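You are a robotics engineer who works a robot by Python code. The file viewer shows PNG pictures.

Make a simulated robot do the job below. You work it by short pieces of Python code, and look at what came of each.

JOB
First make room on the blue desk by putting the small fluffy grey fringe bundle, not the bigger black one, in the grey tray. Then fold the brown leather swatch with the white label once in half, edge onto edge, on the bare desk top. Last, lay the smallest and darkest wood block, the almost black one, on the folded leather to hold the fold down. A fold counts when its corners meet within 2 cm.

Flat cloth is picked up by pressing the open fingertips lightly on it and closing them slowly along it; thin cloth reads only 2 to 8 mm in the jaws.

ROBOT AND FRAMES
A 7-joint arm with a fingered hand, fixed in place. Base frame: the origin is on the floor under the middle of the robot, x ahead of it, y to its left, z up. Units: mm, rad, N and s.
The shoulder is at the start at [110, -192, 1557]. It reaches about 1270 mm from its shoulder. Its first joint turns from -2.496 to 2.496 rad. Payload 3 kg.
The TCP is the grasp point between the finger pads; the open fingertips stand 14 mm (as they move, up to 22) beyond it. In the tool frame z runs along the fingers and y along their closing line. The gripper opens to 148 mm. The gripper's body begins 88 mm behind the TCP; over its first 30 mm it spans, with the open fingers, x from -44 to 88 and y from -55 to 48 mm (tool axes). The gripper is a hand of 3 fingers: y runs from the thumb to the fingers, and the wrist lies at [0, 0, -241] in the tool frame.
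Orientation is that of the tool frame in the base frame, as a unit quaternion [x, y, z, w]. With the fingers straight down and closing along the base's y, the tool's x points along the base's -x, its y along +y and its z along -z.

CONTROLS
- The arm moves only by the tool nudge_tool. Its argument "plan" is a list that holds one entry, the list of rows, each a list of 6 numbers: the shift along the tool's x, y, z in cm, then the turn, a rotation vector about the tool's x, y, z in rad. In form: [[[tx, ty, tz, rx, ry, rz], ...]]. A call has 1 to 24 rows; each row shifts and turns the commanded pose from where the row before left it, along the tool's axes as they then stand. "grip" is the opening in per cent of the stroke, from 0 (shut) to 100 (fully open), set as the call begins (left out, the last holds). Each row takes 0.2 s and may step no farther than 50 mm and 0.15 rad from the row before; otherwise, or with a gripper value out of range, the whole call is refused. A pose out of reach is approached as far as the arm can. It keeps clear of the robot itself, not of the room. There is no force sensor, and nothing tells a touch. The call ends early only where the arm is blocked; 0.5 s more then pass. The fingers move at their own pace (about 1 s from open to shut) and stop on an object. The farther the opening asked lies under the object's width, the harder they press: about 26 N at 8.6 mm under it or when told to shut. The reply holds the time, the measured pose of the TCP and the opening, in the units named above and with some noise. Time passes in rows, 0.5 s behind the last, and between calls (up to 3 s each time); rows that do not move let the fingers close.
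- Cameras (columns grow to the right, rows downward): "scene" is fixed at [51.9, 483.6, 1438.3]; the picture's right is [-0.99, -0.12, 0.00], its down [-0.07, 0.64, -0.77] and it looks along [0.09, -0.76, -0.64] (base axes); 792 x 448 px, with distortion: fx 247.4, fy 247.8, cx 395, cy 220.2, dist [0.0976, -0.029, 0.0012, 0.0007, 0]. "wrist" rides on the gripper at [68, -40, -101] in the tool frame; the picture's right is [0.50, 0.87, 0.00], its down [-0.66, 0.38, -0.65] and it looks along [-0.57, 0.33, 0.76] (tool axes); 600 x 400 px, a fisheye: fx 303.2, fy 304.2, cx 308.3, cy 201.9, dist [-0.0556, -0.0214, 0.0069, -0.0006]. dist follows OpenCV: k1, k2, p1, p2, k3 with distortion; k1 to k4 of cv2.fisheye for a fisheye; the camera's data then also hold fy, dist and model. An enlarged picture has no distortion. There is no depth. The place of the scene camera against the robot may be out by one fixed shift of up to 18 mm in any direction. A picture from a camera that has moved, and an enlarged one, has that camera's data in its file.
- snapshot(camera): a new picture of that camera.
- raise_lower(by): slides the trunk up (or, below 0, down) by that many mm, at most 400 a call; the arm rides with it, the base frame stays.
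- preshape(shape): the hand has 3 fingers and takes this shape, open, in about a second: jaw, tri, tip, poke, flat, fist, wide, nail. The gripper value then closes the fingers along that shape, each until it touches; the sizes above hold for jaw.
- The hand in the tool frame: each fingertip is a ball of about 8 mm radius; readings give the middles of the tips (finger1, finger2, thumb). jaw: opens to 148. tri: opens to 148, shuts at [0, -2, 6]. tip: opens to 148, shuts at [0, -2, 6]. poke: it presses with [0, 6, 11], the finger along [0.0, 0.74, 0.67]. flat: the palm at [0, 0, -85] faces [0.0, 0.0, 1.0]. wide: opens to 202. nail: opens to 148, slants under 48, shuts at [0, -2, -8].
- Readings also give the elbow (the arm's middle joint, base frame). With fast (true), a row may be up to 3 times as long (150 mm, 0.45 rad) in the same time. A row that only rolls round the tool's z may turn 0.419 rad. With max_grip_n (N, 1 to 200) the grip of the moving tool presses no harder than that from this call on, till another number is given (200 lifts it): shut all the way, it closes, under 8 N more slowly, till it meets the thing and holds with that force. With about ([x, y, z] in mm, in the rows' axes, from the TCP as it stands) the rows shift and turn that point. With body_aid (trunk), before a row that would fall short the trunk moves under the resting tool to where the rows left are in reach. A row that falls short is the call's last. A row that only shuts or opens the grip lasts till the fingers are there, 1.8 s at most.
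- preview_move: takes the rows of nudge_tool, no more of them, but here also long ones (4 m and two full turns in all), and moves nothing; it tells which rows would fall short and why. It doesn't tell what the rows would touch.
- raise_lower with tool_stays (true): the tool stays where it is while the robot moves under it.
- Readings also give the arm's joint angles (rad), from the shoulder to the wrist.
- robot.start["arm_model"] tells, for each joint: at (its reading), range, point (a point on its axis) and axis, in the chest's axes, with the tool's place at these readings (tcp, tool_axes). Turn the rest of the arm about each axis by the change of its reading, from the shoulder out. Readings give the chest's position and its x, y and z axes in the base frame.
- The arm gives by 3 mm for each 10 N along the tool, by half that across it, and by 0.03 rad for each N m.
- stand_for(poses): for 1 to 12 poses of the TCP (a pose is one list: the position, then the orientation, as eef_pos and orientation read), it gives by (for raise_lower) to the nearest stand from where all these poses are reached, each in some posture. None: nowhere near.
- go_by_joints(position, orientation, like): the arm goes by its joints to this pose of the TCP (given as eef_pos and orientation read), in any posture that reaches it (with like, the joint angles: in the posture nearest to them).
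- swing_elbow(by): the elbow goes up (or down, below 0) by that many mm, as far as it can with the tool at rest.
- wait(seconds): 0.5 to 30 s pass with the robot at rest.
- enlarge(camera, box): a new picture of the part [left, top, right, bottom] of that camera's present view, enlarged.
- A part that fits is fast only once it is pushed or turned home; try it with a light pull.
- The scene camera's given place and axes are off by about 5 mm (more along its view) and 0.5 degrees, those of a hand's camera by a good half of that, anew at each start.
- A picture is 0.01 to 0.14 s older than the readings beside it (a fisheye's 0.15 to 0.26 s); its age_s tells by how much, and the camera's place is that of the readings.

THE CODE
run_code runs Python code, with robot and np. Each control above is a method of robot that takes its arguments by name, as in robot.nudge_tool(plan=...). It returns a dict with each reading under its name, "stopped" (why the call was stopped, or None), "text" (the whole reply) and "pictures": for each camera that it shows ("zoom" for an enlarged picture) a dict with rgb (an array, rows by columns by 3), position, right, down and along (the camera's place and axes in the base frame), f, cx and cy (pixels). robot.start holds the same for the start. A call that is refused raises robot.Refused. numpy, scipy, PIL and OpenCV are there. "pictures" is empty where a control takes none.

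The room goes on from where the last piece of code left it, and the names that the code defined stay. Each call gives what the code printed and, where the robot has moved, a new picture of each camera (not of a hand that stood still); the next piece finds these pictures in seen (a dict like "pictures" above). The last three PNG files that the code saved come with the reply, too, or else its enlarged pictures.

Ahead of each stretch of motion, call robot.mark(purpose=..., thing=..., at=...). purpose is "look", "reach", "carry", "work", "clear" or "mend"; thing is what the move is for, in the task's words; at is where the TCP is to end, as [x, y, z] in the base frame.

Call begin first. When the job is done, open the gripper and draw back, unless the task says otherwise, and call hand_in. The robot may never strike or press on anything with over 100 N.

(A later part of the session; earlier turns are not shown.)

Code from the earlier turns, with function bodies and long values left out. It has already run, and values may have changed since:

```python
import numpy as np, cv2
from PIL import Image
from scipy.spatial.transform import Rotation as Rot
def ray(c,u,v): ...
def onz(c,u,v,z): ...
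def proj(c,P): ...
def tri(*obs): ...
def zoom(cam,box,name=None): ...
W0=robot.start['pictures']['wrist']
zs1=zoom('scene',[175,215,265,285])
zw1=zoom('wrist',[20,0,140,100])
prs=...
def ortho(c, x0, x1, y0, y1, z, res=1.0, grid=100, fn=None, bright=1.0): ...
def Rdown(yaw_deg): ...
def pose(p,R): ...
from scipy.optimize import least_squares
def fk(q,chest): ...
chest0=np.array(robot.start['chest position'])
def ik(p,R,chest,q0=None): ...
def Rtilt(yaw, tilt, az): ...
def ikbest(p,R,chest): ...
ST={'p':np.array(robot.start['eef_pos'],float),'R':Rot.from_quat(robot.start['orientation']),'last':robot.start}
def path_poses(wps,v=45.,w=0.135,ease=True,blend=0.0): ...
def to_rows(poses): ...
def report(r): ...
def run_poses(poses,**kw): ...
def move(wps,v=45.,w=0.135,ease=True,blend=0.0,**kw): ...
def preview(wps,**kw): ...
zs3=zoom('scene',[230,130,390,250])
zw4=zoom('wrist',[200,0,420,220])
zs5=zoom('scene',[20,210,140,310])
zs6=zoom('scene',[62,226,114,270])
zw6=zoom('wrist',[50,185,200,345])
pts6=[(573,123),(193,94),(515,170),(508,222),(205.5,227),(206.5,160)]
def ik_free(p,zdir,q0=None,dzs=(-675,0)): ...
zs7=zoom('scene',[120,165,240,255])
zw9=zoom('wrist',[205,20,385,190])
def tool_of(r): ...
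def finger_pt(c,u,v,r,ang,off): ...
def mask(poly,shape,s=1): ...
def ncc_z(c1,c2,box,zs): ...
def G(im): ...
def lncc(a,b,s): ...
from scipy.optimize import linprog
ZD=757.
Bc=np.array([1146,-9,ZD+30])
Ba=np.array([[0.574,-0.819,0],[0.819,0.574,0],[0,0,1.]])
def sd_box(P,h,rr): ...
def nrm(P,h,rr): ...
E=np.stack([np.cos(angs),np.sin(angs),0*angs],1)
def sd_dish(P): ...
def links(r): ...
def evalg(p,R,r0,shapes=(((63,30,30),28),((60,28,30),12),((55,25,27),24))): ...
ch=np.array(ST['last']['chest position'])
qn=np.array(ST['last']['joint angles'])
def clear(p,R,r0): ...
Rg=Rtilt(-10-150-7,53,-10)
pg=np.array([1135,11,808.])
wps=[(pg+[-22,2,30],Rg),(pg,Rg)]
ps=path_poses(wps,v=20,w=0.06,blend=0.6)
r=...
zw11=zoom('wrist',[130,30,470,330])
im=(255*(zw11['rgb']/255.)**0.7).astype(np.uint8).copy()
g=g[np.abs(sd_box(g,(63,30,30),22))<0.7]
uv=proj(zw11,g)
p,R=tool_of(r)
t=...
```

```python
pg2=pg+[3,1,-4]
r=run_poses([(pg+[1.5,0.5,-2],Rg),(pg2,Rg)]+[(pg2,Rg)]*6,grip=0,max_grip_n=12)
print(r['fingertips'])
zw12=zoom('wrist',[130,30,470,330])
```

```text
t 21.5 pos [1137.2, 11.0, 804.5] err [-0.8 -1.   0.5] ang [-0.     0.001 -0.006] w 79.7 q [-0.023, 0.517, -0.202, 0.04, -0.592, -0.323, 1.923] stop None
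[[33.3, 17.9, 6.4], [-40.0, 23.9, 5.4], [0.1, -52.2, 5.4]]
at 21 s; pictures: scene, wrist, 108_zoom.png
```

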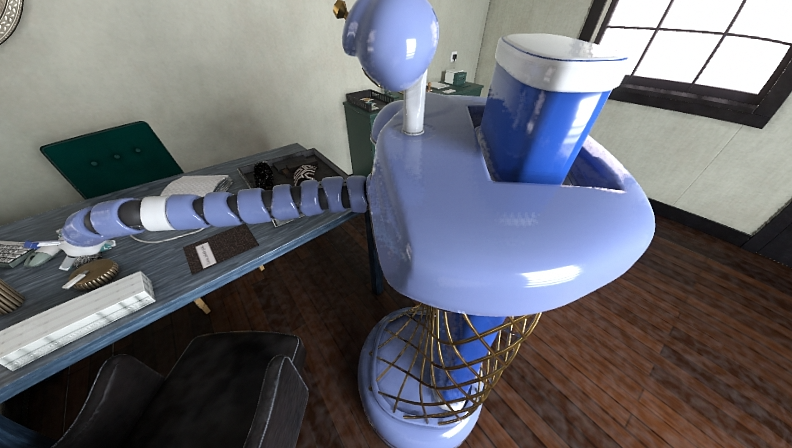

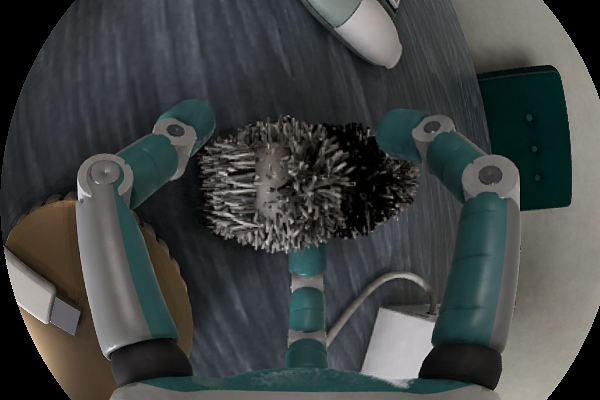

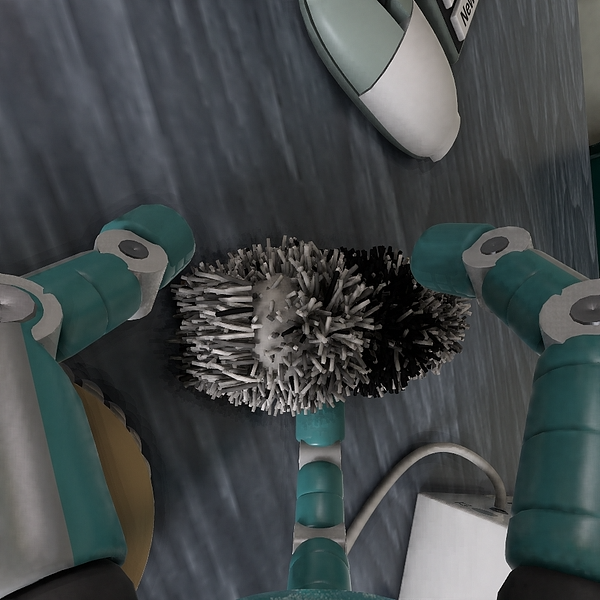

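```python
# points known from the wrist views vs. scene pixels
known=[]
for (a,b),c in zip(prs,pts6):
    P=(onz(zw1,*b,ZD+2)+onz(zw6,*c,ZD+2))/2;known.append((zs1,a,P));print(onz(zw1,*b,ZD+2),onz(zw6,*c,ZD+2))
known.append((zs1,(629,193),onz(zw6,187,444,ZD+2)))
known.append((zs7,(212,318),np.array([1106,-137,758.])))
known.append((zs7,(161,258),np.array([1104,-135,823.])))
known.append((zs6,(191,168),np.array([1268,-38,779.])))
def fix(c,x):
    c=dict(c);c['position']=np.array(c['position'])+x[:3];R=Rot.from_rotvec(x[3:6])
    for k in('right','down','along'): c[k]=R.apply(c[k])
    return c
def res(x):
    out=[]
    for c,uv,P in known:
        o,d=ray(fix(c,x),*uv);out+=list(np.cross(P-o,d)/2.5)
    return np.r_[out,x[:3]/10,x[3:]/0.009]
s=least_squares(res,np.zeros(6));SX=s.x;print(SX,np.round(s.fun*2.5,1))
T3=fix(zs3,SX)
print('rim',[onz(T3,*p,ZD+50).round() for p in [(132,146),(405,68),(579,205),(254,332)]])
print('base',[onz(T3,*p,ZD).round() for p in [(263,361),(581,231)]])
ortho(T3,300,1000,-950,-180,ZD+8,res=0.8,grid=50,fn='a.png',bright=1.6)
```

```text
[877.155 -68.298 759.   ] [884.665 -66.608 759.   ]
[762.584  39.305 759.   ] [764.284  44.205 759.   ]
[838.042 -74.822 759.   ] [840.992 -72.11  759.   ]
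[ 812.986 -101.357  759.   ] [817.055 -99.113 759.   ]
[719.568 -13.768 759.   ] [721.229  -9.425 759.   ]
[743.701  12.029 759.   ] [745.492  17.014 759.   ]
[-3.147  3.961 -8.937  0.006 -0.005  0.   ] [-0.4 -1.2  0.4  0.6 -0.   0.6 -0.5 -1.4  0.6 -0.1 -1.   0.8 -0.  -0.6
  0.4 -0.  -1.1  0.7 -0.5  1.9 -2.1 -1.4 -0.8 -1.4 -0.6  1.  -2.1  2.3
  2.9  2.  -0.8  1.  -2.2  1.8 -1.5  0. ]
rim [array([ 966., -555.,  807.]), array([ 683., -835.,  807.]), array([ 323., -473.,  807.]), array([ 607., -196.,  807.])]
base [array([ 618., -205.,  757.]), array([ 329., -489.,  757.])]
at 21 s; pictures: a.png
```

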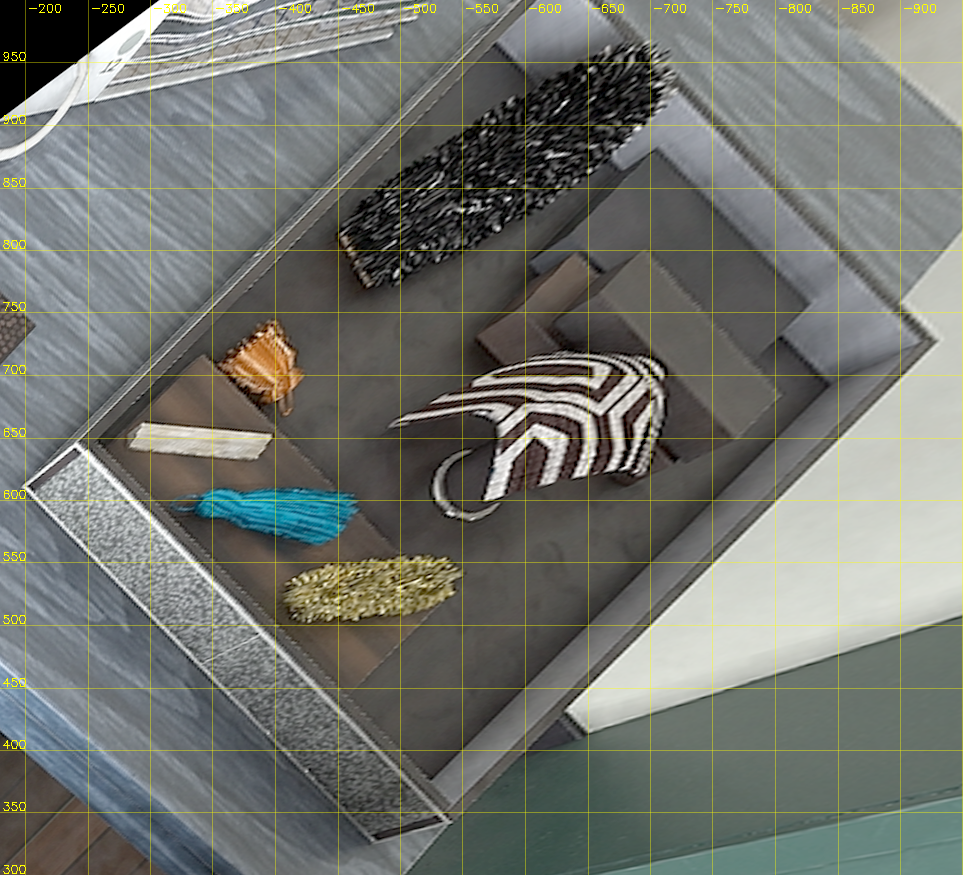

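```python
def Rz(d): return Rot.from_euler('z',d,degrees=True)
for nm,p,d in [('A',(500,-555,815),10),('Ah',(520,-480,930),10),('B',(745,-405,815),-80),('C',(670,-430,815),10),('D',(725,-450,815),-35),('mid',(850,-200,930),0)]:
    R=Rz(d)*Rg
    print(nm,[round(ikbest(p,R,chest0+[0,0,dz])[1]) for dz in (100,0,-100,-200,-300,-400)])
for dz in (0,-100,-200,-400):
    q,e=ikbest((500,-555,815),Rz(10)*Rg,chest0+[0,0,dz]);print(dz,q,e,fk(q,chest0+[0,0,dz])[2][1:7].round().tolist())
```

```text
A [0, 0, 0, 0, 0, 0]
Ah [0, 0, 0, 0, 0, 0]
B [0, 0, 0, 0, 0, 0]
C [0, 0, 0, 0, 0, 0]
D [0, 0, 0, 0, 0, 0]
mid [0, 0, 0, 0, 0, 0]
0 [ 1.847 -0.031 -0.367  0.416  0.159 -0.608 -0.629] 0.00033939883607173596 [[76.0, -314.0, 1388.0], [113.0, -310.0, 1238.0], [336.0, -273.0, 1021.0], [309.0, -348.0, 1019.0], [308.0, -555.0, 960.0], [356.0, -555.0, 924.0]]
-100 [ 1.568  0.029 -0.272  0.507  0.43  -0.681 -0.144] 0.0022709943473469226 [[110.0, -319.0, 1288.0], [145.0, -332.0, 1138.0], [303.0, -278.0, 873.0], [285.0, -347.0, 909.0], [308.0, -555.0, 960.0], [356.0, -555.0, 924.0]]
-200 [ 1.349  0.127 -0.013  0.563  1.025 -0.681  0.602] 0.0022016368008889865 [[137.0, -316.0, 1188.0], [184.0, -363.0, 1048.0], [201.0, -401.0, 738.0], [208.0, -439.0, 807.0], [308.0, -555.0, 960.0], [356.0, -555.0, 924.0]]
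-400 [ 0.959  0.339  0.628  0.547  2.078 -0.52   1.257] 0.0023357713610386867 [[182.0, -296.0, 988.0], [284.0, -381.0, 909.0], [71.0, -579.0, 794.0], [119.0, -572.0, 857.0], [308.0, -555.0, 960.0], [356.0, -555.0, 924.0]]
at 21 s; pictures: none, as the robot has not moved
```

```python
wps=[(pg2+[-12,-3,45],Rg),((1040,-30,890),Rg),((930,-70,910),Rg)]
ps=path_poses(wps,v=28,blend=0.8)
t=robot.preview_move(plan=[to_rows(ps)])['text'];print(len(ps),t)
print([round(ikbest((930,-70,910),Rg,chest0+[0,0,dz])[1]) for dz in (0,-100,-200,-300,-400)])
if t.startswith('every row'):
    robot.mark(purpose='carry',thing='small fluffy grey fringe bundle',at=[930,-70,910])
    r=run_poses(ps);print(r['fingertips'])
    zs10=zoom('scene',[30,170,200,310])
```

```text
11 every row is in reach
fingertips at the last pose, as now bent (base frame): [[949.0, -77.0, 928.0], [912.0, -103.0, 886.0], [930.0, -23.0, 891.0]]
[0, 0, 0, 0, 0]
t 26.3 pos [928.6, -69.5, 909.6] err [-1.4  0.5 -0.4] ang [ 0.002  0.002 -0.005] w 0.0 q [0.049, 0.312, -0.492, 0.426, -1.094, -0.55, 1.129] stop None
[[6.2, 1.2, 6.6], [-6.7, 4.4, 7.8], [-0.1, -10.9, 5.6]]
at 26 s; pictures: scene, wrist, 112_zoom.png
```

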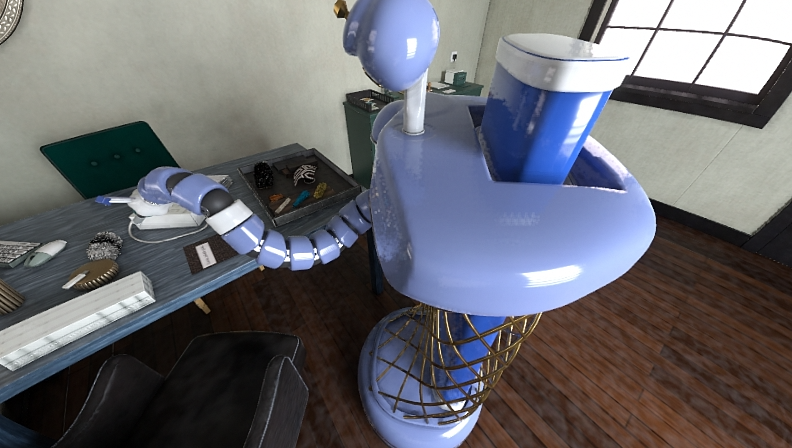

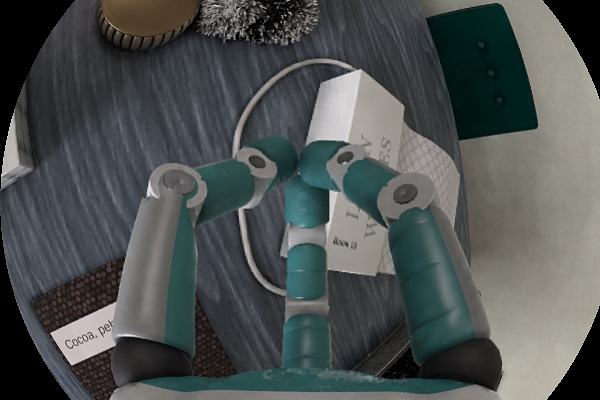

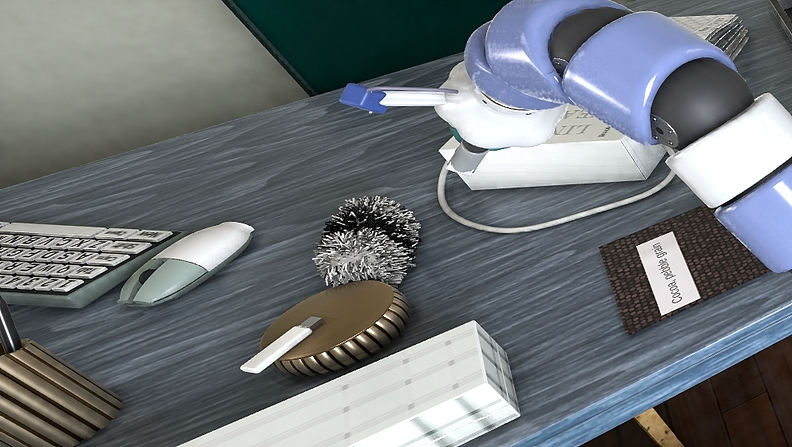

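```python
print(r['elbow'],r['chest position']);qn=np.array(r['joint angles']);ch=np.array(r['chest position'])
print(fk(qn,ch)[2].round())
zw13=zoom('wrist',[170,0,350,180])
zw14=zoom('wrist',[150,0,400,60])
zs11=zoom('scene',[75,222,135,272])
for z in (zw13,zw14): print(z['rgb'].shape,z['f'],z['cx'],z['cy'])
a=ortho(zw14,1020,1200,-120,80,785,res=0.3,grid=25,bright=1.4)
b=ortho(fix(zs11,SX),1020,1200,-120,80,785,res=0.3,grid=25,bright=1.2)
Image.fromarray(np.hstack([a,b])).save('a.png')
Image.fromarray(zw14['rgb']).save('b.png');Image.fromarray(zs11['rgb']).save('c.png')
```

```text
[511.1, 15.8, 906.6] [2.1, -1.1, 1073.2]
[[ 109. -193. 1158.]
 [ 234. -199.  990.]
 [ 358. -170.  901.]
 [ 460.   78.  740.]
 [ 502.   67.  807.]
 [ 677.   26.  926.]
 [ 724.   18.  890.]]
(600, 600, 3) 699.1 463.8 650.7
(600, 600, 3) 516.7 397.0 685.1
at 26 s; pictures: a.png, b.png, c.png
```

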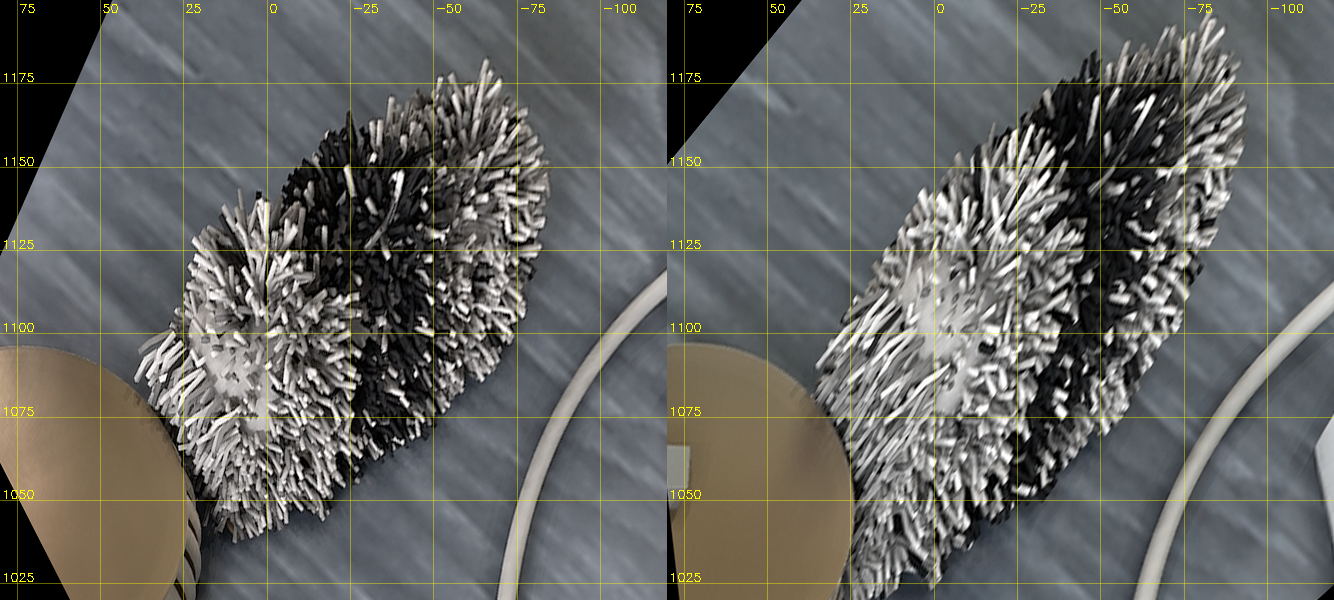

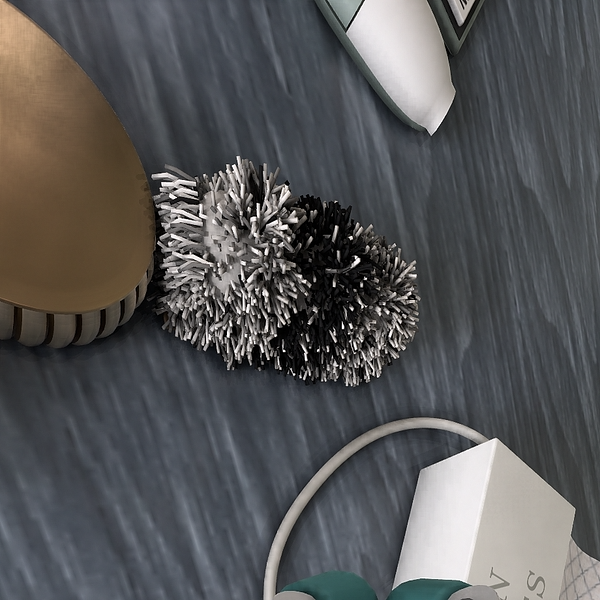

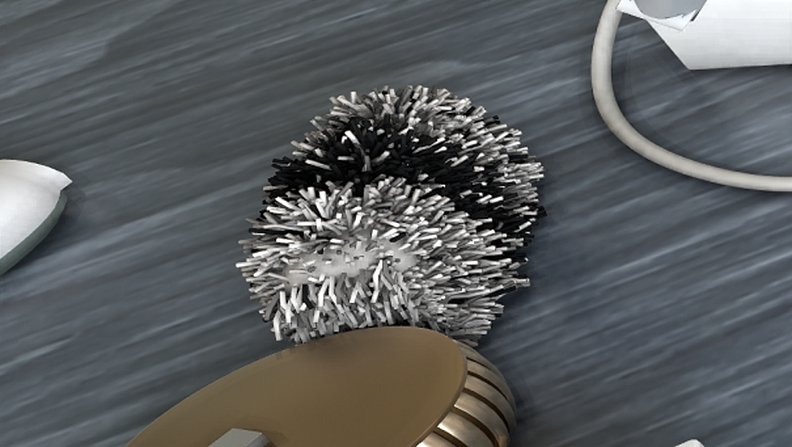

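```python
F=[((191,328),785,(153,178)),((229,317),792,(166,167)),((722,590),824,(358,259)),((677,500),822,(353,222)),((643,642),817,(329,272)),((893,553),818,(416,261)),((567,368),816,(300,197))]
A=np.array([onz(zw9,a[0]*.6,a[1]*.6,z) for a,z,b in F]);B=np.array([onz(zw14,*b,z) for a,z,b in F])
print(np.hstack([A,B]).round(1))
def rig(x,P): return Rz(x[2]).apply(P-[1146,-9,0])+[x[0],x[1],0]
s=least_squares(lambda x:(rig(x,A)-B)[:,:2].ravel(),[1105,-25,0]);print(s.x,s.fun.round(1))
zs12=zoom('scene',[20,210,140,310])
Image.fromarray(np.vstack([zs5['rgb'],zs12['rgb']])).save('a.png')
```

```text
[[1137.9   55.9  785.  1085.9   38.8  785. ]
 [1139.5   53.4  792.  1088.1   36.7  792. ]
 [1147.5  -16.8  824.  1102.5  -32.8  824. ]
 [1153.3   -4.1  822.  1115.9  -24.2  822. ]
 [1136.3  -13.7  817.  1092.4  -26.8  817. ]
 [1182.2  -43.6  818.  1139.2  -56.3  818. ]
 [1158.1   17.9  816.  1107.3   -3.9  816. ]]
[1101.352  -26.163    5.485] [ 1.2 -1.2  0.8 -1.4  1.1 -1.  -7.8  3.6 -0.3 -4.9  1.5 -0.8  3.5  5.7]
at 26 s; pictures: a.png
```

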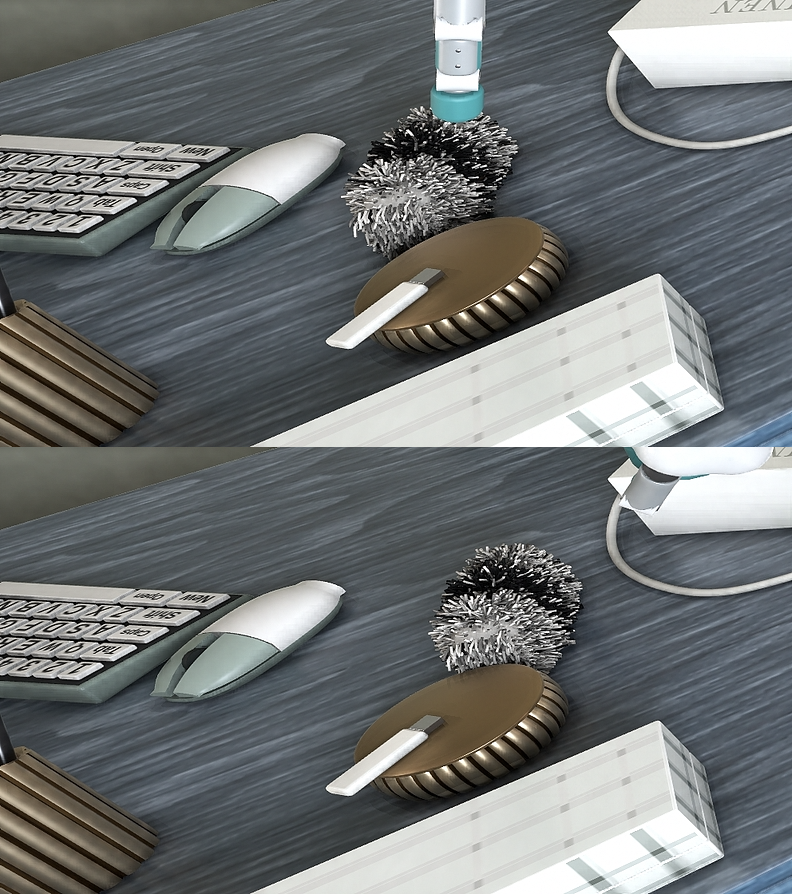

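```python
Bc=np.array([1102,-25,ZD+32]);a_=np.radians(-50);Ba=np.array([[np.cos(a_),np.sin(a_),0],[-np.sin(a_),np.cos(a_),0],[0,0,1.]])
mt={}
for az in (-40,-30,-20,-10,0,10,20,30,40):
    row=[]
    for tilt in (30,34,38,42,46,50,54,58,62):
        x,e=ik_free(np.array([1104,-22,797.]),Rtilt(0,tilt,az).as_matrix()[:,2],dzs=(-401,-400));row.append(round(e))
    print(az,row)
```

```text
-40 [47, 41, 35, 30, 26, 22, 18, 16, 14]
-30 [34, 26, 19, 12, 6, 0, 0, 0, 0]
-20 [23, 14, 5, 0, 0, 0, 0, 0, 0]
-10 [15, 5, 0, 0, 0, 0, 0, 0, 0]
0 [10, 0, 0, 0, 0, 0, 0, 0, 0]
10 [9, 0, 0, 0, 0, 0, 0, 0, 0]
20 [10, 0, 0, 0, 0, 0, 0, 0, 0]
30 [16, 5, 0, 0, 0, 0, 0, 0, 0]
40 [24, 14, 6, 0, 0, 0, 0, 0, 0]
at 26 s; pictures: none, as the robot has not moved
```

```python
SH=(((63,32,32),29),((61,30,32),20),((64,35,33),32))
def contacts(p,M,r0,h,rr):
    rs=np.arange(r0,7,-1.);T=(rs[None,:,None]*E[:,None,:]+[0,0,6])@M.T+p
    d=sd_box(T,h,rr)-8
    if not (d<0).any(1).all(): return None
    idx=(d<0).argmax(1);C=T[np.arange(3),idx];Nn=np.array([-nrm(c,h,rr) for c in C])
    return C+8*Nn,Nn,rs[idx]
def hold(C,Nn,mu,com):
    cols=[]
    for c,n in zip(C,Nn):
        t=np.cross(n,[0.1,0.2,1]);t/=np.linalg.norm(t);b=np.cross(n,t)
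        for a in np.arange(8)*np.pi/4:
            f=n+mu*(np.cos(a)*t+np.sin(a)*b);cols.append(np.r_[f,np.cross(c-com,f)/50])
    A=np.array(cols).T;A=np.hstack([A,np.array([[0,0,-1,0,0,0.]]).T])
    Au=np.zeros((3,25))
    for i in range(3): Au[i,8*i:8*i+8]=1
    s=linprog(np.r_[np.zeros(24),-1],A_ub=Au,b_ub=np.ones(3),A_eq=A,b_eq=np.zeros(6),method='highs')
    return -s.fun if s.status==0 else 0
def sd_cord(P):
    pts=np.array([[1135,-125],[1120,-105],[1100,-92],[1075,-81],[1050,-74],[1020,-71],[990,-72]],float)
    t=np.linspace(0,6,40);Q=np.stack([np.interp(t,range(7),pts[:,0]),np.interp(t,range(7),pts[:,1]),np.full(40,ZD+5)],1)
    return np.linalg.norm(P[...,None,:]-Q,axis=-1).min(-1)-5
def clear(p,R,r0):
    L=links(r0)@R.as_matrix().T+p
    return np.round([L[...,2].min()-ZD-9,sd_dish(L).min()-12,sd_box(L,(66,35,34),28).min()-9,sd_cord(L).min()-9],1)
cand=[]
for az,tilt in [(-28,54),(-20,44),(-20,50),(-10,40),(0,37),(10,37),(20,37),(30,40)]:
  for phi in range(-60,60,10):
    R=Rtilt(az-150-phi,tilt,az);M=R.as_matrix()
    for dx in (-16,-8,0,8,16):
      for dy in (-16,-8,0,8,16,24):
        for z in (788,794,800,806,812):
          p=np.array([Bc[0]+dx,Bc[1]+dy,z],float)
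          for r0 in (80,72,64,58):
            cl=clear(p,R,r0)
            if cl.min()>=2.5:
                cs=[contacts(p,M,r0,*s) for s in SH]
                if all(c is not None for c in cs): cand.append((az,tilt,phi,p,r0,cl,cs))
                break
print(len(cand))
out=[]
for c in cand:
    h0=hold(*c[6][0][:2],0.6,Bc)
    if h0>0.3:
        hs=[h0]+[hold(*k[:2],0.6,Bc) for k in c[6][1:]]
        out.append((min(hs),hs,c))
out.sort(key=lambda x:-x[0])
for o in out[:25]: print(o[2][:6],np.round(o[1],2),o[2][6][0][2],np.round(o[2][6][0][1][:,2],2))
```

```text
257
(-20, 44, 10, array([1118.,  -17.,  806.]), 72, array([3.5, 8.5, 3.2, 7.8])) [0.86 0.54 0.59] [28. 63. 29.] [-0.79  0.34 -0.08]
(-28, 54, 0, array([1118.,  -33.,  812.]), 72, array([13.3,  5.3,  6.7,  3.4])) [0.55 0.54 0.7 ] [23. 53. 44.] [-0.95 -0.   -0.  ]
(-28, 54, 0, array([1118.,  -25.,  812.]), 72, array([13.3,  3.5,  7.8,  5.2])) [0.61 0.49 0.83] [21. 59. 37.] [-0.91  0.04 -0.04]
(-28, 54, 10, array([1110.,  -33.,  812.]), 64, array([ 9.2, 14.2,  5.6,  3.8])) [0.72 0.44 0.9 ] [25. 50. 46.] [-1.   0.1 -0.1]
(-28, 54, 0, array([1118.,  -17.,  812.]), 72, array([13.3,  2.6,  2.7,  9.5])) [0.71 0.42 0.87] [17. 64. 29.] [-0.83  0.09 -0.13]
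(-20, 50, 10, array([1118.,   -9.,  812.]), 80, array([2.8, 8.4, 3.4, 9. ])) [0.75 0.4  0.64] [15. 71. 19.] [-0.75  0.35 -0.3 ]
(-28, 54, 20, array([1110.,  -33.,  812.]), 64, array([ 2.8, 26. ,  4.6,  7.7])) [0.89 0.32 0.83] [27. 53. 40.] [-1.    0.29 -0.3 ]
(-20, 44, 10, array([1118.,  -33.,  812.]), 64, array([13.1, 19. ,  4.2,  6.3])) [0.5  0.29 0.55] [27. 54. 44.] [-0.94  0.07 -0.14]
(-28, 54, 20, array([1118.,  -41.,  812.]), 64, array([ 2.8, 31.9,  3.7,  2.5])) [0.69 0.29 0.64] [25. 54. 39.] [-0.97  0.3  -0.3 ]
(-20, 50, 10, array([1110.,   -1.,  812.]), 80, array([ 2.8,  3.1,  4.3, 14.4])) [0.37 0.28 0.32] [16. 70. 20.] [-0.77  0.34 -0.3 ]
(-28, 54, 10, array([1118.,  -25.,  812.]), 72, array([ 5. , 15.6,  5. ,  4.8])) [0.87 0.26 0.83] [23. 61. 31.] [-0.94  0.26 -0.22]
(-28, 54, 20, array([1110.,  -41.,  812.]), 58, array([ 6.5, 28.3,  4. ,  5.2])) [0.74 0.23 0.72] [26. 48. 46.] [-0.99  0.2  -0.28]
(0, 37, 20, array([1118.,   -9.,  812.]), 80, array([4.3, 4.1, 3.3, 7. ])) [0.71 0.21 0.61] [15. 71. 23.] [-0.65  0.32 -0.35]
(-20, 44, 10, array([1118.,  -17.,  812.]), 80, array([ 6. , 11.6,  9.4,  3.7])) [0.64 0.2  0.34] [21. 65. 28.] [-0.82  0.2  -0.24]
(-20, 50, 10, array([1118.,  -33.,  812.]), 64, array([10.6, 15.6,  2.8,  4.3])) [0.59 0.19 0.6 ] [25. 56. 42.] [-0.96  0.15 -0.14]
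(-20, 44, 10, array([1118.,   -9.,  812.]), 80, array([ 6. , 10.7,  4.4, 10.5])) [0.64 0.18 0.48] [16. 70. 19.] [-0.73  0.26 -0.31]
(-20, 44, 30, array([1110.,  -41.,  812.]), 64, array([ 3.2, 39.4,  7.9,  6.1])) [0.73 0.16 0.67] [31. 49. 44.] [-0.95  0.21 -0.43]
(0, 37, 30, array([1118.,  -25.,  812.]), 72, array([ 3.7, 21.9,  4.5,  6. ])) [0.63 0.16 0.48] [31. 62. 33.] [-0.86  0.3  -0.42]
(-20, 50, 10, array([1110.,   -9.,  812.]), 80, array([2.8, 3.2, 9.1, 7. ])) [0.34 0.11 0.24] [20. 65. 28.] [-0.85  0.27 -0.24]
(-10, 40, 10, array([1118.,  -25.,  812.]), 72, array([11.7,  7.4,  6.6,  3.5])) [0.4  0.1  0.29] [24. 60. 45.] [-0.83  0.09 -0.15]
(10, 37, 50, array([1118.,  -41.,  812.]), 64, array([ 3.3, 43.8,  2.5,  7.2])) [0.53 0.03 0.48] [35. 56. 38.] [-0.78  0.32 -0.62]
(-10, 40, 30, array([1118.,  -41.,  812.]), 64, array([ 5.8, 38.1,  4.9,  3.5])) [0.61 0.01 0.56] [30. 53. 42.] [-0.89  0.22 -0.42]
(-20, 44, 10, array([1118.,  -25.,  812.]), 72, array([ 9.5, 14.4,  6.7,  4.6])) [ 0.69  0.25 -0.  ] [25. 60. 36.] [-0.89  0.14 -0.19]
(-20, 44, 20, array([1118.,  -25.,  812.]), 72, array([ 3.4, 26.7,  3.9,  9.3])) [ 0.89  0.38 -0.  ] [29. 62. 29.] [-0.94  0.31 -0.34]
(-10, 40, 20, array([1118.,  -33.,  812.]), 64, array([ 9.9, 24.2,  2.7,  5.4])) [ 0.53 -0.    0.41] [30. 56. 43.] [-0.91  0.17 -0.29]
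at 26 s; pictures: none, as the robot has not moved
```

```python
r2={'eef_pos':[1070.4,2.1,875.4],'orientation':Rtilt(-163,48,-3).as_quat()}
class _:pass
def fp(u,v,off=9):
    c=dict(W0);c.update(position=np.array([68,-40,-101.]),right=np.array([.5,.866,0]),down=np.array([-.655,.378,-.654]),along=np.array([-.566,.327,.757]))
    return finger_pt(c,u,v,{'eef_pos':[0,0,0],'orientation':[0,0,0,1]},-90,off)
for rr,k,j in [(82,(107,174),(124,110)),(67.8,(95,172),(148,119)),(52.2,(104,174),(175,130)),(10.9,(180,181),(256,160))]: print(rr,fp(*k),fp(*j))
# dish top circle
ptsd=[(52,100),(80,30),(160,7),(230,50),(272,160),(250,245),(195,275),(120,255),(70,185)]
for z in (786,792,798):
    P=np.array([onz(zw4,*p,z) for p in ptsd])
    s=least_squares(lambda x:np.linalg.norm(P[:,:2]-x[:2],axis=1)-x[2],[1040,75,50])
    P2=np.array([onz(zw14,*p,z) for p in [(60,45),(130,140),(155,225),(135,285),(80,310),(10,303)]])
    print(z,s.x,np.abs(s.fun).max().round(1),(np.linalg.norm(P2[:,:2]-s.x[:2],axis=1)-s.x[2]).round(1))
```

```text
82 (np.float64(67.9), np.float64(-46.6)) (np.float64(79.7), np.float64(-16.2))
67.8 (np.float64(71.5), np.float64(-47.9)) (np.float64(69.3), np.float64(-15.5))
52.2 (np.float64(68.7), np.float64(-47.1)) (np.float64(58.1), np.float64(-15.1))
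10.9 (np.float64(47.7), np.float64(-37.3)) (np.float64(27.2), np.float64(-11.9))
786 [1043.852   74.326   49.466] 1.4 [ 2.   2.1  1.9  0.7 -0.5 -0.7]
792 [1041.287   74.109   48.474] 1.3 [-0.1  1.2  2.3  2.2  1.5  1.3]
798 [1038.722   73.891   47.481] 1.3 [-2.1  0.4  2.8  3.7  3.5  3.3]
at 26 s; pictures: none, as the robot has not moved
```

```python
def sd_dish(P):
    d=np.stack([np.linalg.norm(P[...,:2]-[1043,74],axis=-1)-51,P[...,2]-790],-1)
    return np.linalg.norm(np.maximum(d,0),axis=-1)+np.minimum(d.max(-1),0)
RT=[10.9,52.2,67.8,82]
def links(r):
    k=np.array([[42,-85],[np.interp(r,RT,[47.7,68.7,71.5,68]),np.interp(r,RT,[-37.3,-47,-47.9,-46.6])],[np.interp(r,RT,[27.2,58.1,69.3,79.7]),-15],[r,6]]);t=np.linspace(0,3,13)
    rr=np.interp(t,range(4),k[:,0]);zz=np.interp(t,range(4),k[:,1])
    return rr[None,:,None]*E[:,None,:]+zz[None,:,None]*np.array([0,0,1.])
def clear(p,R,r0):
    L=links(r0)@R.as_matrix().T+p
    return np.round([L[...,2].min()-ZD-8.5,sd_dish(L).min()-11,sd_box(L,(64,33,33),28).min()-8.5,sd_cord(L).min()-9],1)
rng=np.random.default_rng(0)
cand=[]
for it in range(60000):
    az=rng.uniform(-30,10);tilt=np.interp(az,[-30,-20,-10,0,10],[53,43,38.5,37,37])+rng.uniform(0,6);phi=rng.uniform(-15,35)
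    p=np.array([Bc[0]+rng.uniform(-8,20),Bc[1]+rng.uniform(-20,15),rng.uniform(788,806)]);r0=rng.uniform(52,72)
    R=Rtilt(az-150-phi,tilt,az);cl=clear(p,R,r0)
    if cl.min()<2.5: continue
    M=R.as_matrix();cs=[contacts(p,M,r0,*s) for s in SH]
    if any(c is None for c in cs): continue
    # angle between each closing direction and the surface normal
    D=-(E@M.T);sl=max(np.degrees(np.arccos((c[1]*D).sum(1))).max() for c in cs)
    cand.append((az,tilt,phi,p,r0,cl,cs,sl))
print(len(cand))
out=[]
for c in cand[:900]:
    hs=[hold(*k[:2],0.45,Bc) for k in c[6]];out.append((np.mean(hs)+min(hs),hs,c))
out.sort(key=lambda x:-x[0])
for o in out[:20]:
    c=o[2];print(np.round(c[:3]),c[3].round(),round(c[4]),c[5],np.round(o[1],2),c[6][0][2].round(),np.round(c[6][0][1][:,2],2),round(c[7]))
```

```text
210
[-25.  53.   5.] [1118.  -27.  800.] 62 [2.5 4.7 4.3 3.7] [0.78 0.57 0.83] [35. 55. 37.] [-0.9   0.41  0.04] 44
[-28.  56.   8.] [1112.  -28.  802.] 57 [3.9 6.4 2.7 7.6] [0.77 0.53 0.87] [36. 52. 41.] [-0.98  0.38  0.  ] 38
[-23.  47.   3.] [1117.  -23.  798.] 62 [3.4 2.5 3.8 5. ] [0.79 0.57 0.71] [37. 56. 37.] [-0.8   0.4   0.12] 49
[-28.  56.   5.] [1116.  -24.  803.] 66 [2.6 3.9 6.8 3.6] [0.82 0.49 0.9 ] [32. 57. 36.] [-0.92  0.37 -0.  ] 41
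[-25.  49.   7.] [1120.  -28.  801.] 64 [ 2.9 10.4  4.9  3.2] [0.73 0.52 0.8 ] [36. 57. 37.] [-0.86  0.39  0.  ] 44
[-19.  46.   6.] [1122.  -22.  801.] 68 [2.5 5.8 3.6 3.2] [0.73 0.46 0.73] [32. 62. 33.] [-0.74  0.42 -0.  ] 51
[-28.  55.   8.] [1116.  -28.  805.] 61 [ 4.7 11.3  3.4  6.3] [0.86 0.37 0.84] [32. 55. 37.] [-0.96  0.35 -0.  ] 39
[-22.  47.  12.] [1116.  -31.  802.] 58 [ 4.2 16.4  2.8  6.8] [0.74 0.41 0.69] [38. 52. 41.] [-0.92  0.37 -0.  ] 42
[-25.  50.  20.] [1110.  -35.  805.] 56 [ 3.  25.6  4.1  9.3] [0.88 0.33 0.84] [36. 49. 44.] [-0.98  0.37 -0.1 ] 41
[-30.  57.   3.] [1116.  -33.  802.] 57 [6.8 3.2 4.  3.2] [0.75 0.33 0.84] [34. 50. 43.] [-0.97  0.29  0.1 ] 41
[-24.  52.   8.] [1118.  -24.  805.] 65 [ 4.3 10.7  3.1  6.1] [0.82 0.3  0.77] [31. 59. 35.] [-0.9   0.37 -0.  ] 43
[-15.  44.  14.] [1120.  -18.  806.] 70 [ 2.8 14.2  2.6  9. ] [0.84 0.34 0.6 ] [27. 65. 27.] [-0.76  0.42 -0.12] 50
[-17.  43.  19.] [1119.  -32.  805.] 63 [ 3.  25.6  3.9  6.1] [0.79 0.31 0.71] [37. 56. 39.] [-0.87  0.38 -0.09] 44
[-23.  50.   4.] [1119.  -22.  803.] 68 [4.8 4.  4.8 3.5] [0.72 0.29 0.6 ] [30. 61. 34.] [-0.82  0.34 -0.  ] 48
[-30.  57.   5.] [1114.  -25.  806.] 66 [5.4 6.1 7.5 3.8] [0.81 0.21 0.81] [29. 56. 37.] [-0.95  0.28 -0.  ] 40
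[-15.  41.  19.] [1117.  -31.  803.] 59 [ 3.7 22.   3.1  6.7] [0.68 0.31 0.54] [40. 53. 42.] [-0.85  0.38 -0.02] 45
[-17.  43.  24.] [1114.  -39.  803.] 54 [ 3.5 30.5  3.   6.5] [0.73 0.26 0.66] [39. 48. 46.] [-0.85  0.37 -0.08] 39
[-24.  47.   2.] [1120.  -20.  802.] 69 [6.4 4.2 4.8 4.5] [0.75 0.24 0.71] [29. 62. 32.] [-0.75  0.31 -0.  ] 50
[-29.  53.   0.] [1118.  -24.  804.] 68 [7.3 3.1 7.3 3.2] [0.71 0.2  0.8 ] [30. 58. 36.] [-0.87  0.25  0.  ] 45
[-27.  55.  18.] [1112.  -41.  806.] 57 [ 2.5 24.7  5.4  3. ] [0.69 0.22 0.7 ] [33. 48. 47.] [-0.96  0.34 -0.07] 33
at 26 s; pictures: none, as the robot has not moved
```

```python
Rg=Rtilt(-25-150-7,53,-25);pg=np.array([1115,-27,801.])
print(ik(pg,Rg,ch,qn),ik(pg+[6,0,0],Rg,ch,qn)[1],clear(pg,Rg,60))
for r0,dz in ((68,5),(64,3),(60,0)):
  for d in ([0,0,1],[-.3,0,.95],[-.3,.2,.93],[-.5,.3,.8],[-.6,.1,.8],[-.2,.3,.93]):
    print(r0,d,np.min([clear(pg+[0,0,dz]+s*np.array(d),Rg,r0) for s in range(0,90,4)],0))
pre=pg+[-24,8,72]
wps=[((1040,-35,895),Rtilt(-25-150-2,53,-22)),(pre,Rg)]
ps=path_poses(wps,v=36,blend=0.8)
t=robot.preview_move(plan=[to_rows(ps)])['text'];print(len(ps),t)
if t.startswith('every row'):
    robot.mark(purpose='mend',thing='small fluffy grey fringe bundle',at=pre.tolist())
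    r=run_poses(ps,grip=80);print(r['fingertips'],r['elbow'])
    zw15=zoom('wrist',[150,20,430,280])
    im=(255*(zw15['rgb']/255.)**0.7).astype(np.uint8).copy()
    g=np.mgrid[-66:67:2,-36:37:2,-36:37:2].reshape(3,-1).T@Ba+Bc
    g=g[np.abs(sd_box(g,(64,33,33),28))<0.7]
    cv2.polylines(im,[cv2.convexHull(proj(zw15,g).astype(np.int32))],True,(255,255,0),1)
    Image.fromarray(im).resize((1000,1000),Image.LANCZOS).save('a.png')
```

```text
(array([-0.121,  0.523, -0.14 ,  0.088, -0.669, -0.424,  1.987]), np.float64(0.0011392281279824154)) 0.002750725720908656 [3.1 5.3 3.5 5.5]
68 [0, 0, 1] [4.2 8.8 7.4 0.7]
68 [-0.3, 0, 0.95] [4.2 8.8 9.6 0.7]
68 [-0.3, 0.2, 0.93] [4.2 8.8 8.8 0.7]
68 [-0.5, 0.3, 0.8] [4.2 8.8 9.5 0.7]
68 [-0.6, 0.1, 0.8] [4.2 8.8 8.5 0.7]
68 [-0.2, 0.3, 0.93] [4.2 8.8 6.4 0.7]
64 [0, 0, 1] [4.1 7.4 3.9 3.1]
64 [-0.3, 0, 0.95] [4.1 7.4 6.2 3.1]
64 [-0.3, 0.2, 0.93] [4.1 7.4 5.3 3.1]
64 [-0.5, 0.3, 0.8] [4.1 7.4 6.2 3.1]
64 [-0.6, 0.1, 0.8] [4.1 7.4 5.2 3.1]
64 [-0.2, 0.3, 0.93] [4.1 7.4 2.8 3.1]
60 [0, 0, 1] [3.1 5.3 0.4 5.5]
60 [-0.3, 0, 0.95] [3.1 5.3 3.  5.5]
60 [-0.3, 0.2, 0.93] [3.1 5.3 1.9 5.5]
60 [-0.5, 0.3, 0.8] [3.1 5.3 3.  5.5]
60 [-0.6, 0.1, 0.8] [3.1 5.3 1.6 5.5]
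60 [-0.2, 0.3, 0.93] [ 3.1  5.3 -0.7  5.5]
7 every row is in reach
fingertips at the last pose, as now bent (base frame): [[1099.0, -23.0, 874.0], [1091.0, -27.0, 865.0], [1096.0, -12.0, 866.0]]
t 29.2 pos [1089.8, -20.6, 873.2] err [-1.2 -1.6  0.2] ang [ 0.001  0.002 -0.005] w 115.0 q [-0.04, 0.492, -0.237, 0.129, -0.759, -0.463, 2.005] stop None
[[58.1, 33.3, 6.5], [-58.4, 32.8, 5.4], [0.0, -67.3, 6.9]] [640.9, -10.3, 976.8]
at 29 s; pictures: scene, wrist, a.png
```

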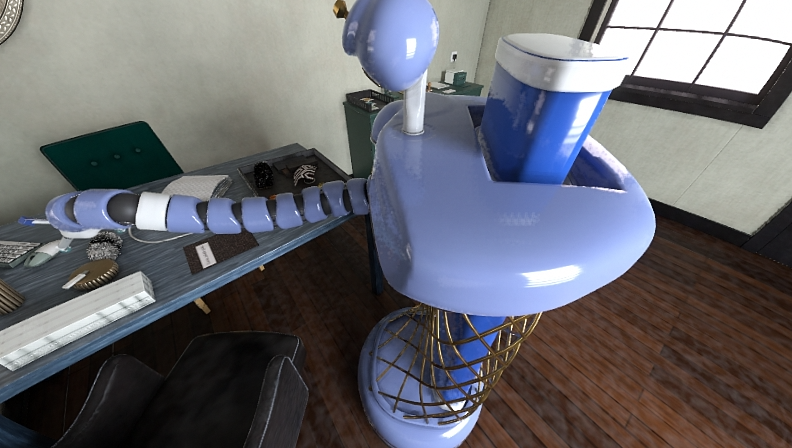

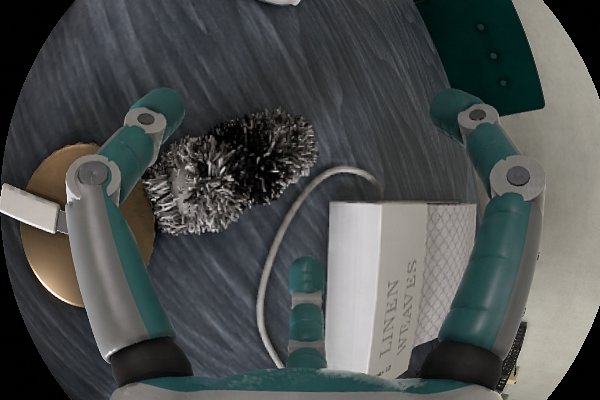

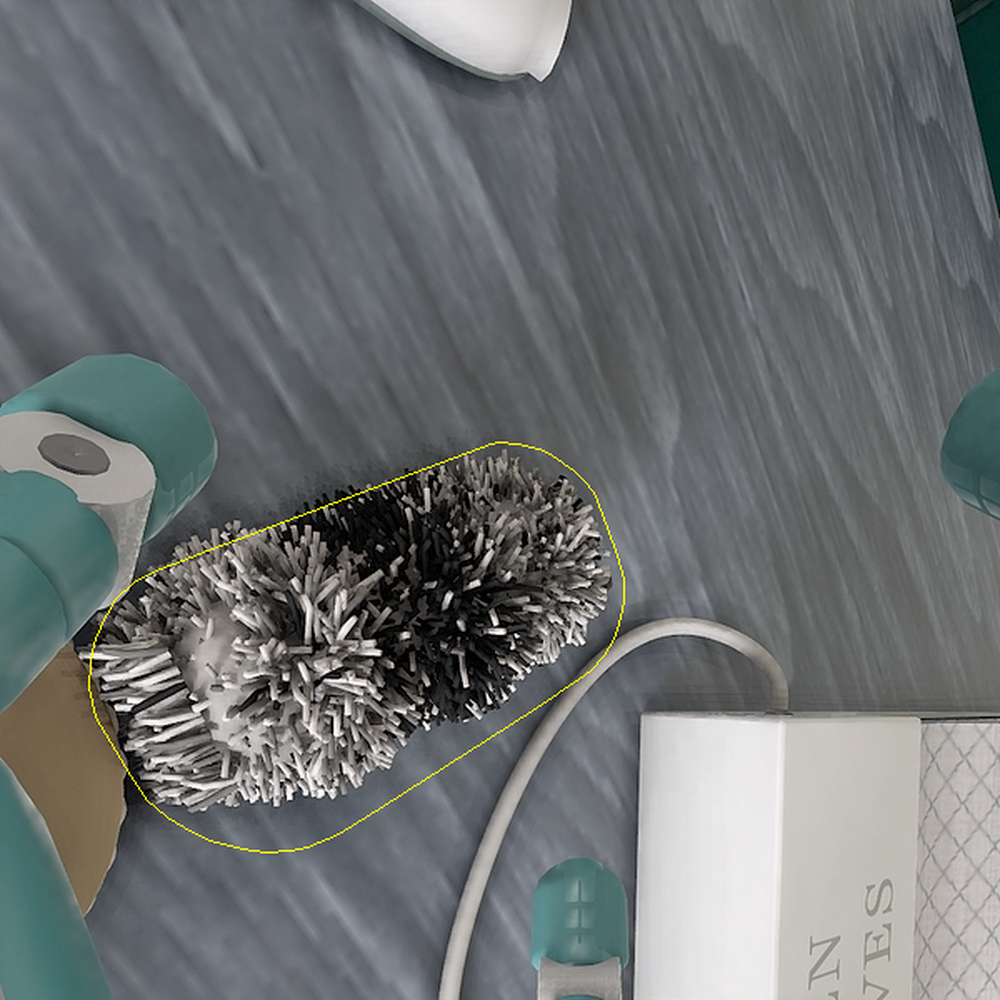

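```python
sil15=np.array([(80,650),(100,612),(175,550),(232,523),(320,497),(410,470),(500,450),(560,475),(595,510),(610,560),(608,605),(585,645),(540,668),(478,716),(415,740),(385,770),(330,798),(275,805),(195,810),(150,795),(128,765)])*.6
sil14=np.array([(152,178),(165,165),(240,156),(275,168),(335,200),(385,236),(416,260),(420,305),(412,340),(385,372),(355,387),(300,381),(230,368),(190,350),(160,325),(153,300)])
sil11=np.array([(236,266),(248,220),(272,160),(330,98),(385,87),(440,88),(495,118),(540,165),(546,212),(529,284),(490,335),(275,338),(248,295)])
C11=fix(zs11,SX)
th=np.radians(np.arange(0,360,15));U=np.stack([np.cos(th),np.sin(th)],1)
dirs=rng.normal(size=(1500,3));dirs/=np.linalg.norm(dirs,axis=1,keepdims=True)
def model_pts(x):
    a=np.radians(x[2]);A=np.array([[np.cos(a),np.sin(a),0],[-np.sin(a),np.cos(a),0],[0,0,1.]])
    h=np.array(x[3:6]);rr=x[6]
    Q=np.sign(dirs)*(h-rr)+rr*dirs
    Q[:,1]*=1+x[7]*Q[:,2]/h[2]
    return Q@A+[x[0],x[1],ZD+h[2]]
def res(x):
    P=model_pts(x);o=[]
    for c,s,wt in ((zw15,sil15,1),(zw14,sil14,1),(C11,sil11,.5)):
        d=np.linalg.norm(np.array([x[0],x[1],790])-c['position'])
        e=((proj(c,P)@U.T).max(0)-(s@U.T).max(0))*d/c['f']*wt*0.8
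        if c is C11: e=e*(U[:,1]<0.4)
        o+=list(e)
    return np.r_[o,(x[6]-25)*.2,x[7]*5]
s=least_squares(res,[1102,-25,-50,63,32,32,25,0],diff_step=1e-3,x_scale=[1,1,1,1,1,1,1,.05]);print(s.x,np.abs(s.fun).mean());print(s.fun.round(0))
XB=s.x
```

```text
[1102.414  -21.704  -51.193   60.098   28.947   30.443   18.99    -0.158] 1.148721319499817
[ 0. -0.  1. -0. -1.  2.  4.  3.  1.  0. -0.  1.  1.  1.  3.  3.  1. -0.
 -1. -0.  0.  1. -1. -1. -0.  1. -0. -1. -0. -1. -1. -2.  0. -1. -3. -2.
  3. -2. -5. -2. -0.  3.  2. -2.  0.  2. -0. -1. -1. -3. -0. -0. -0.  0.
  0.  0.  0.  0.  0. -1. -2. -3. -1.  1. -0. -0.  2.  1.  2.  2.  1.  0.
 -1. -1.]
at 29 s; pictures: none, as the robot has not moved
```

```python
Bc=np.array([1102.4,-21.7,ZD+31]);a_=np.radians(-51);Ba=np.array([[np.cos(a_),np.sin(a_),0],[-np.sin(a_),np.cos(a_),0],[0,0,1.]])
TAPER=-0.12
def sd_box(P,h,rr):
    Q=(P-Bc)@Ba.T;Q=Q.copy();Q[...,1]/=1+TAPER*np.clip(Q[...,2]/h[2],-1,1)
    q=np.abs(Q)-(np.array(h)-rr)
    return np.linalg.norm(np.maximum(q,0),axis=-1)+np.minimum(q.max(-1),0)-rr
SH=(((60,29,31),19),((62,31,32),27),((60,30,31),14))
def clear(p,R,r0):
    L=links(r0)@R.as_matrix().T+p
    return np.round([L[...,2].min()-ZD-8.5,sd_dish(L).min()-11,sd_box(L,(61,30,31),20).min()-8.5,sd_cord(L).min()-9],1)
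cand=[]
for it in range(40000):
    az=rng.uniform(-30,-20);tilt=np.interp(az,[-30,-20],[54,46])+rng.uniform(0,6);phi=rng.uniform(-5,15)
    p=np.array([Bc[0]+rng.uniform(0,20),Bc[1]+rng.uniform(-15,8),rng.uniform(793,806)]);r0=rng.uniform(54,68)
    R=Rtilt(az-150-phi,tilt,az);cl=clear(p,R,r0)
    if cl.min()<2.5: continue
    M=R.as_matrix();cs=[contacts(p,M,r0,*s) for s in SH]
    if any(c is None for c in cs): continue
    D=-(E@M.T);sl=max(np.degrees(np.arccos((c[1]*D).sum(1))).max() for c in cs)
    cand.append((az,tilt,phi,p,r0,cl,cs,sl))
print(len(cand))
out=[]
for c in cand[:900]:
    hs=[hold(*k[:2],0.55,Bc) for k in c[6]];out.append((np.mean(hs)+min(hs),hs,c))
out.sort(key=lambda x:-x[0])
for o in out[:15]:
    c=o[2];print(np.round(c[:3]),c[3].round(),round(c[4]),c[5],np.round(o[1],2),c[6][0][2].round(),np.round(c[6][0][1][:,2],2),round(c[7]))
```

```text
1332
[-30.  55.   4.] [1113.  -29.  801.] 60 [4.9 3.2 6.4 4.1] [0.25 0.63 0.16] [35. 50. 43.] [-1.   -0.1  -0.14] 46
[-30.  57.   3.] [1118.  -35.  800.] 56 [6.1 4.1 3.4 3.1] [0.29 0.59 0.15] [35. 50. 43.] [-0.99 -0.08 -0.14] 48
[-30.  55.   8.] [1117.  -26.  803.] 62 [ 2.8 10.9  2.8  7.8] [0.44 0.8  0.05] [32. 57. 33.] [-0.98  0.07 -0.14] 43
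[-29.  54.   4.] [1113.  -28.  800.] 56 [6.  3.  3.8 7.1] [0.28 0.58 0.14] [36. 49. 43.] [-0.99 -0.09 -0.14] 47
[-29.  54.   5.] [1117.  -33.  800.] 55 [5.4 6.8 2.7 4.9] [0.36 0.61 0.11] [37. 50. 42.] [-0.99 -0.03 -0.14] 46
[-29.  54.   5.] [1113.  -30.  801.] 57 [5.5 4.7 4.7 5.5] [0.26 0.59 0.14] [37. 49. 43.] [-1.   -0.09 -0.14] 47
[-30.  55.  10.] [1108.  -32.  801.] 55 [2.7 8.5 4.5 6.5] [0.35 0.66 0.08] [37. 45. 46.] [-1.   -0.04 -0.14] 41
[-30.  54.   1.] [1122.  -35.  801.] 58 [8.1 6.8 3.8 3.2] [0.16 0.51 0.17] [33. 51. 40.] [-0.94 -0.14 -0.14] 50
[-28.  57.   5.] [1115.  -32.  799.] 56 [3.5 2.5 3.2 3.8] [0.43 0.62 0.06] [37. 50. 44.] [-1.    0.03 -0.14] 46
[-30.  55.   4.] [1113.  -25.  802.] 59 [6.4 2.8 4.6 7.8] [0.17 0.58 0.13] [33. 51. 39.] [-0.98 -0.12 -0.14] 47
[-28.  53.   4.] [1115.  -30.  799.] 57 [4.5 4.  3.4 5.4] [0.41 0.69 0.04] [39. 51. 43.] [-0.98 -0.01 -0.14] 48
[-30.  54.   0.] [1119.  -28.  804.] 60 [10.4  4.6  3.5  7.4] [0.15 0.49 0.16] [30. 53. 37.] [-0.92 -0.14 -0.14] 50
[-23.  50.   6.] [1120.  -33.  798.] 58 [2.6 8.2 2.6 2.5] [0.42 0.53 0.07] [38. 53. 41.] [-0.89  0.09 -0.14] 50
[-27.  55.   5.] [1117.  -26.  801.] 63 [2.5 3.6 4.5 4. ] [0.43 0.66 0.04] [34. 56. 36.] [-0.94  0.05 -0.14] 48
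[-29.  53.   7.] [1116.  -18.  805.] 66 [ 3.3  9.7  3.  11.9] [ 0.34  0.89 -0.  ] [29. 60. 28.] [-0.91  0.04 -0.14] 44
at 29 s; pictures: none, as the robot has not moved
```

```python
Rg=Rtilt(-28-150-7,55,-28);pg=np.array([1114,-27,801.])
print(ik(pg,Rg,ch,qn)[1],clear(pg,Rg,60),np.min([clear(pg+s*np.array([-.32,0.05,.95]),Rg,60) for s in range(0,90,4)],0))
print([round(hold(*contacts(pg,Rg.as_matrix(),60,*s)[:2],0.6,Bc),2) for s in SH])
err=np.array([-1.0,-1.4,0.6])
wps=[(pg-err+30*np.array([-.32,0.05,.95]),Rg),(pg-err,Rg)]
ps=path_poses(wps,v=16,w=0.05)
t=robot.preview_move(plan=[to_rows(ps)])['text'];print(len(ps),t)
if t.startswith('every row'):
    robot.mark(purpose='mend',thing='small fluffy grey fringe bundle',at=pg.tolist())
    r=run_poses(ps,grip=70);print(r['fingertips'],r['elbow'])
    zw16=zoom('wrist',[130,30,470,330])
    im=(255*(zw16['rgb']/255.)**0.7).astype(np.uint8).copy()
    cv2.polylines(im,[cv2.convexHull(proj(zw16,model_pts(XB)).astype(np.int32))],True,(255,255,0),1)
    p,R=tool_of(r)
    for e in E:
        T=R.apply(np.arange(60,7,-5.)[:,None]*e+[0,0,6])+p
        for t,u in zip(T,proj(zw16,T)): cv2.circle(im,tuple(int(x) for x in u),3,(255,0,0) if sd_box(t,*SH[0])<8 else (0,255,0),-1)
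    Image.fromarray(im).resize((1000,1000),Image.LANCZOS).save('a.png')
```

```text
0.001830452463356136 [2.5 5.6 4.2 6. ] [2.5 5.6 4.2 6. ]
[0.55, 0.76, 0.14]
7 every row is in reach
fingertips at the last pose, as now bent (base frame): [[1148.0, -53.0, 852.0], [1073.0, -65.0, 764.0], [1134.0, 33.0, 776.0]]
t 30.9 pos [1113.7, -27.3, 801.3] err [-1.3 -1.7  0.9] ang [-0.004  0.003 -0.003] w 101.8 q [-0.164, 0.511, -0.143, 0.042, -0.819, -0.386, 2.231] stop None
[[50.6, 29.2, 5.8], [-50.7, 29.7, 7.1], [0.7, -59.4, 6.3]] [655.9, -0.8, 964.1]
at 31 s; pictures: scene, wrist, a.png
```

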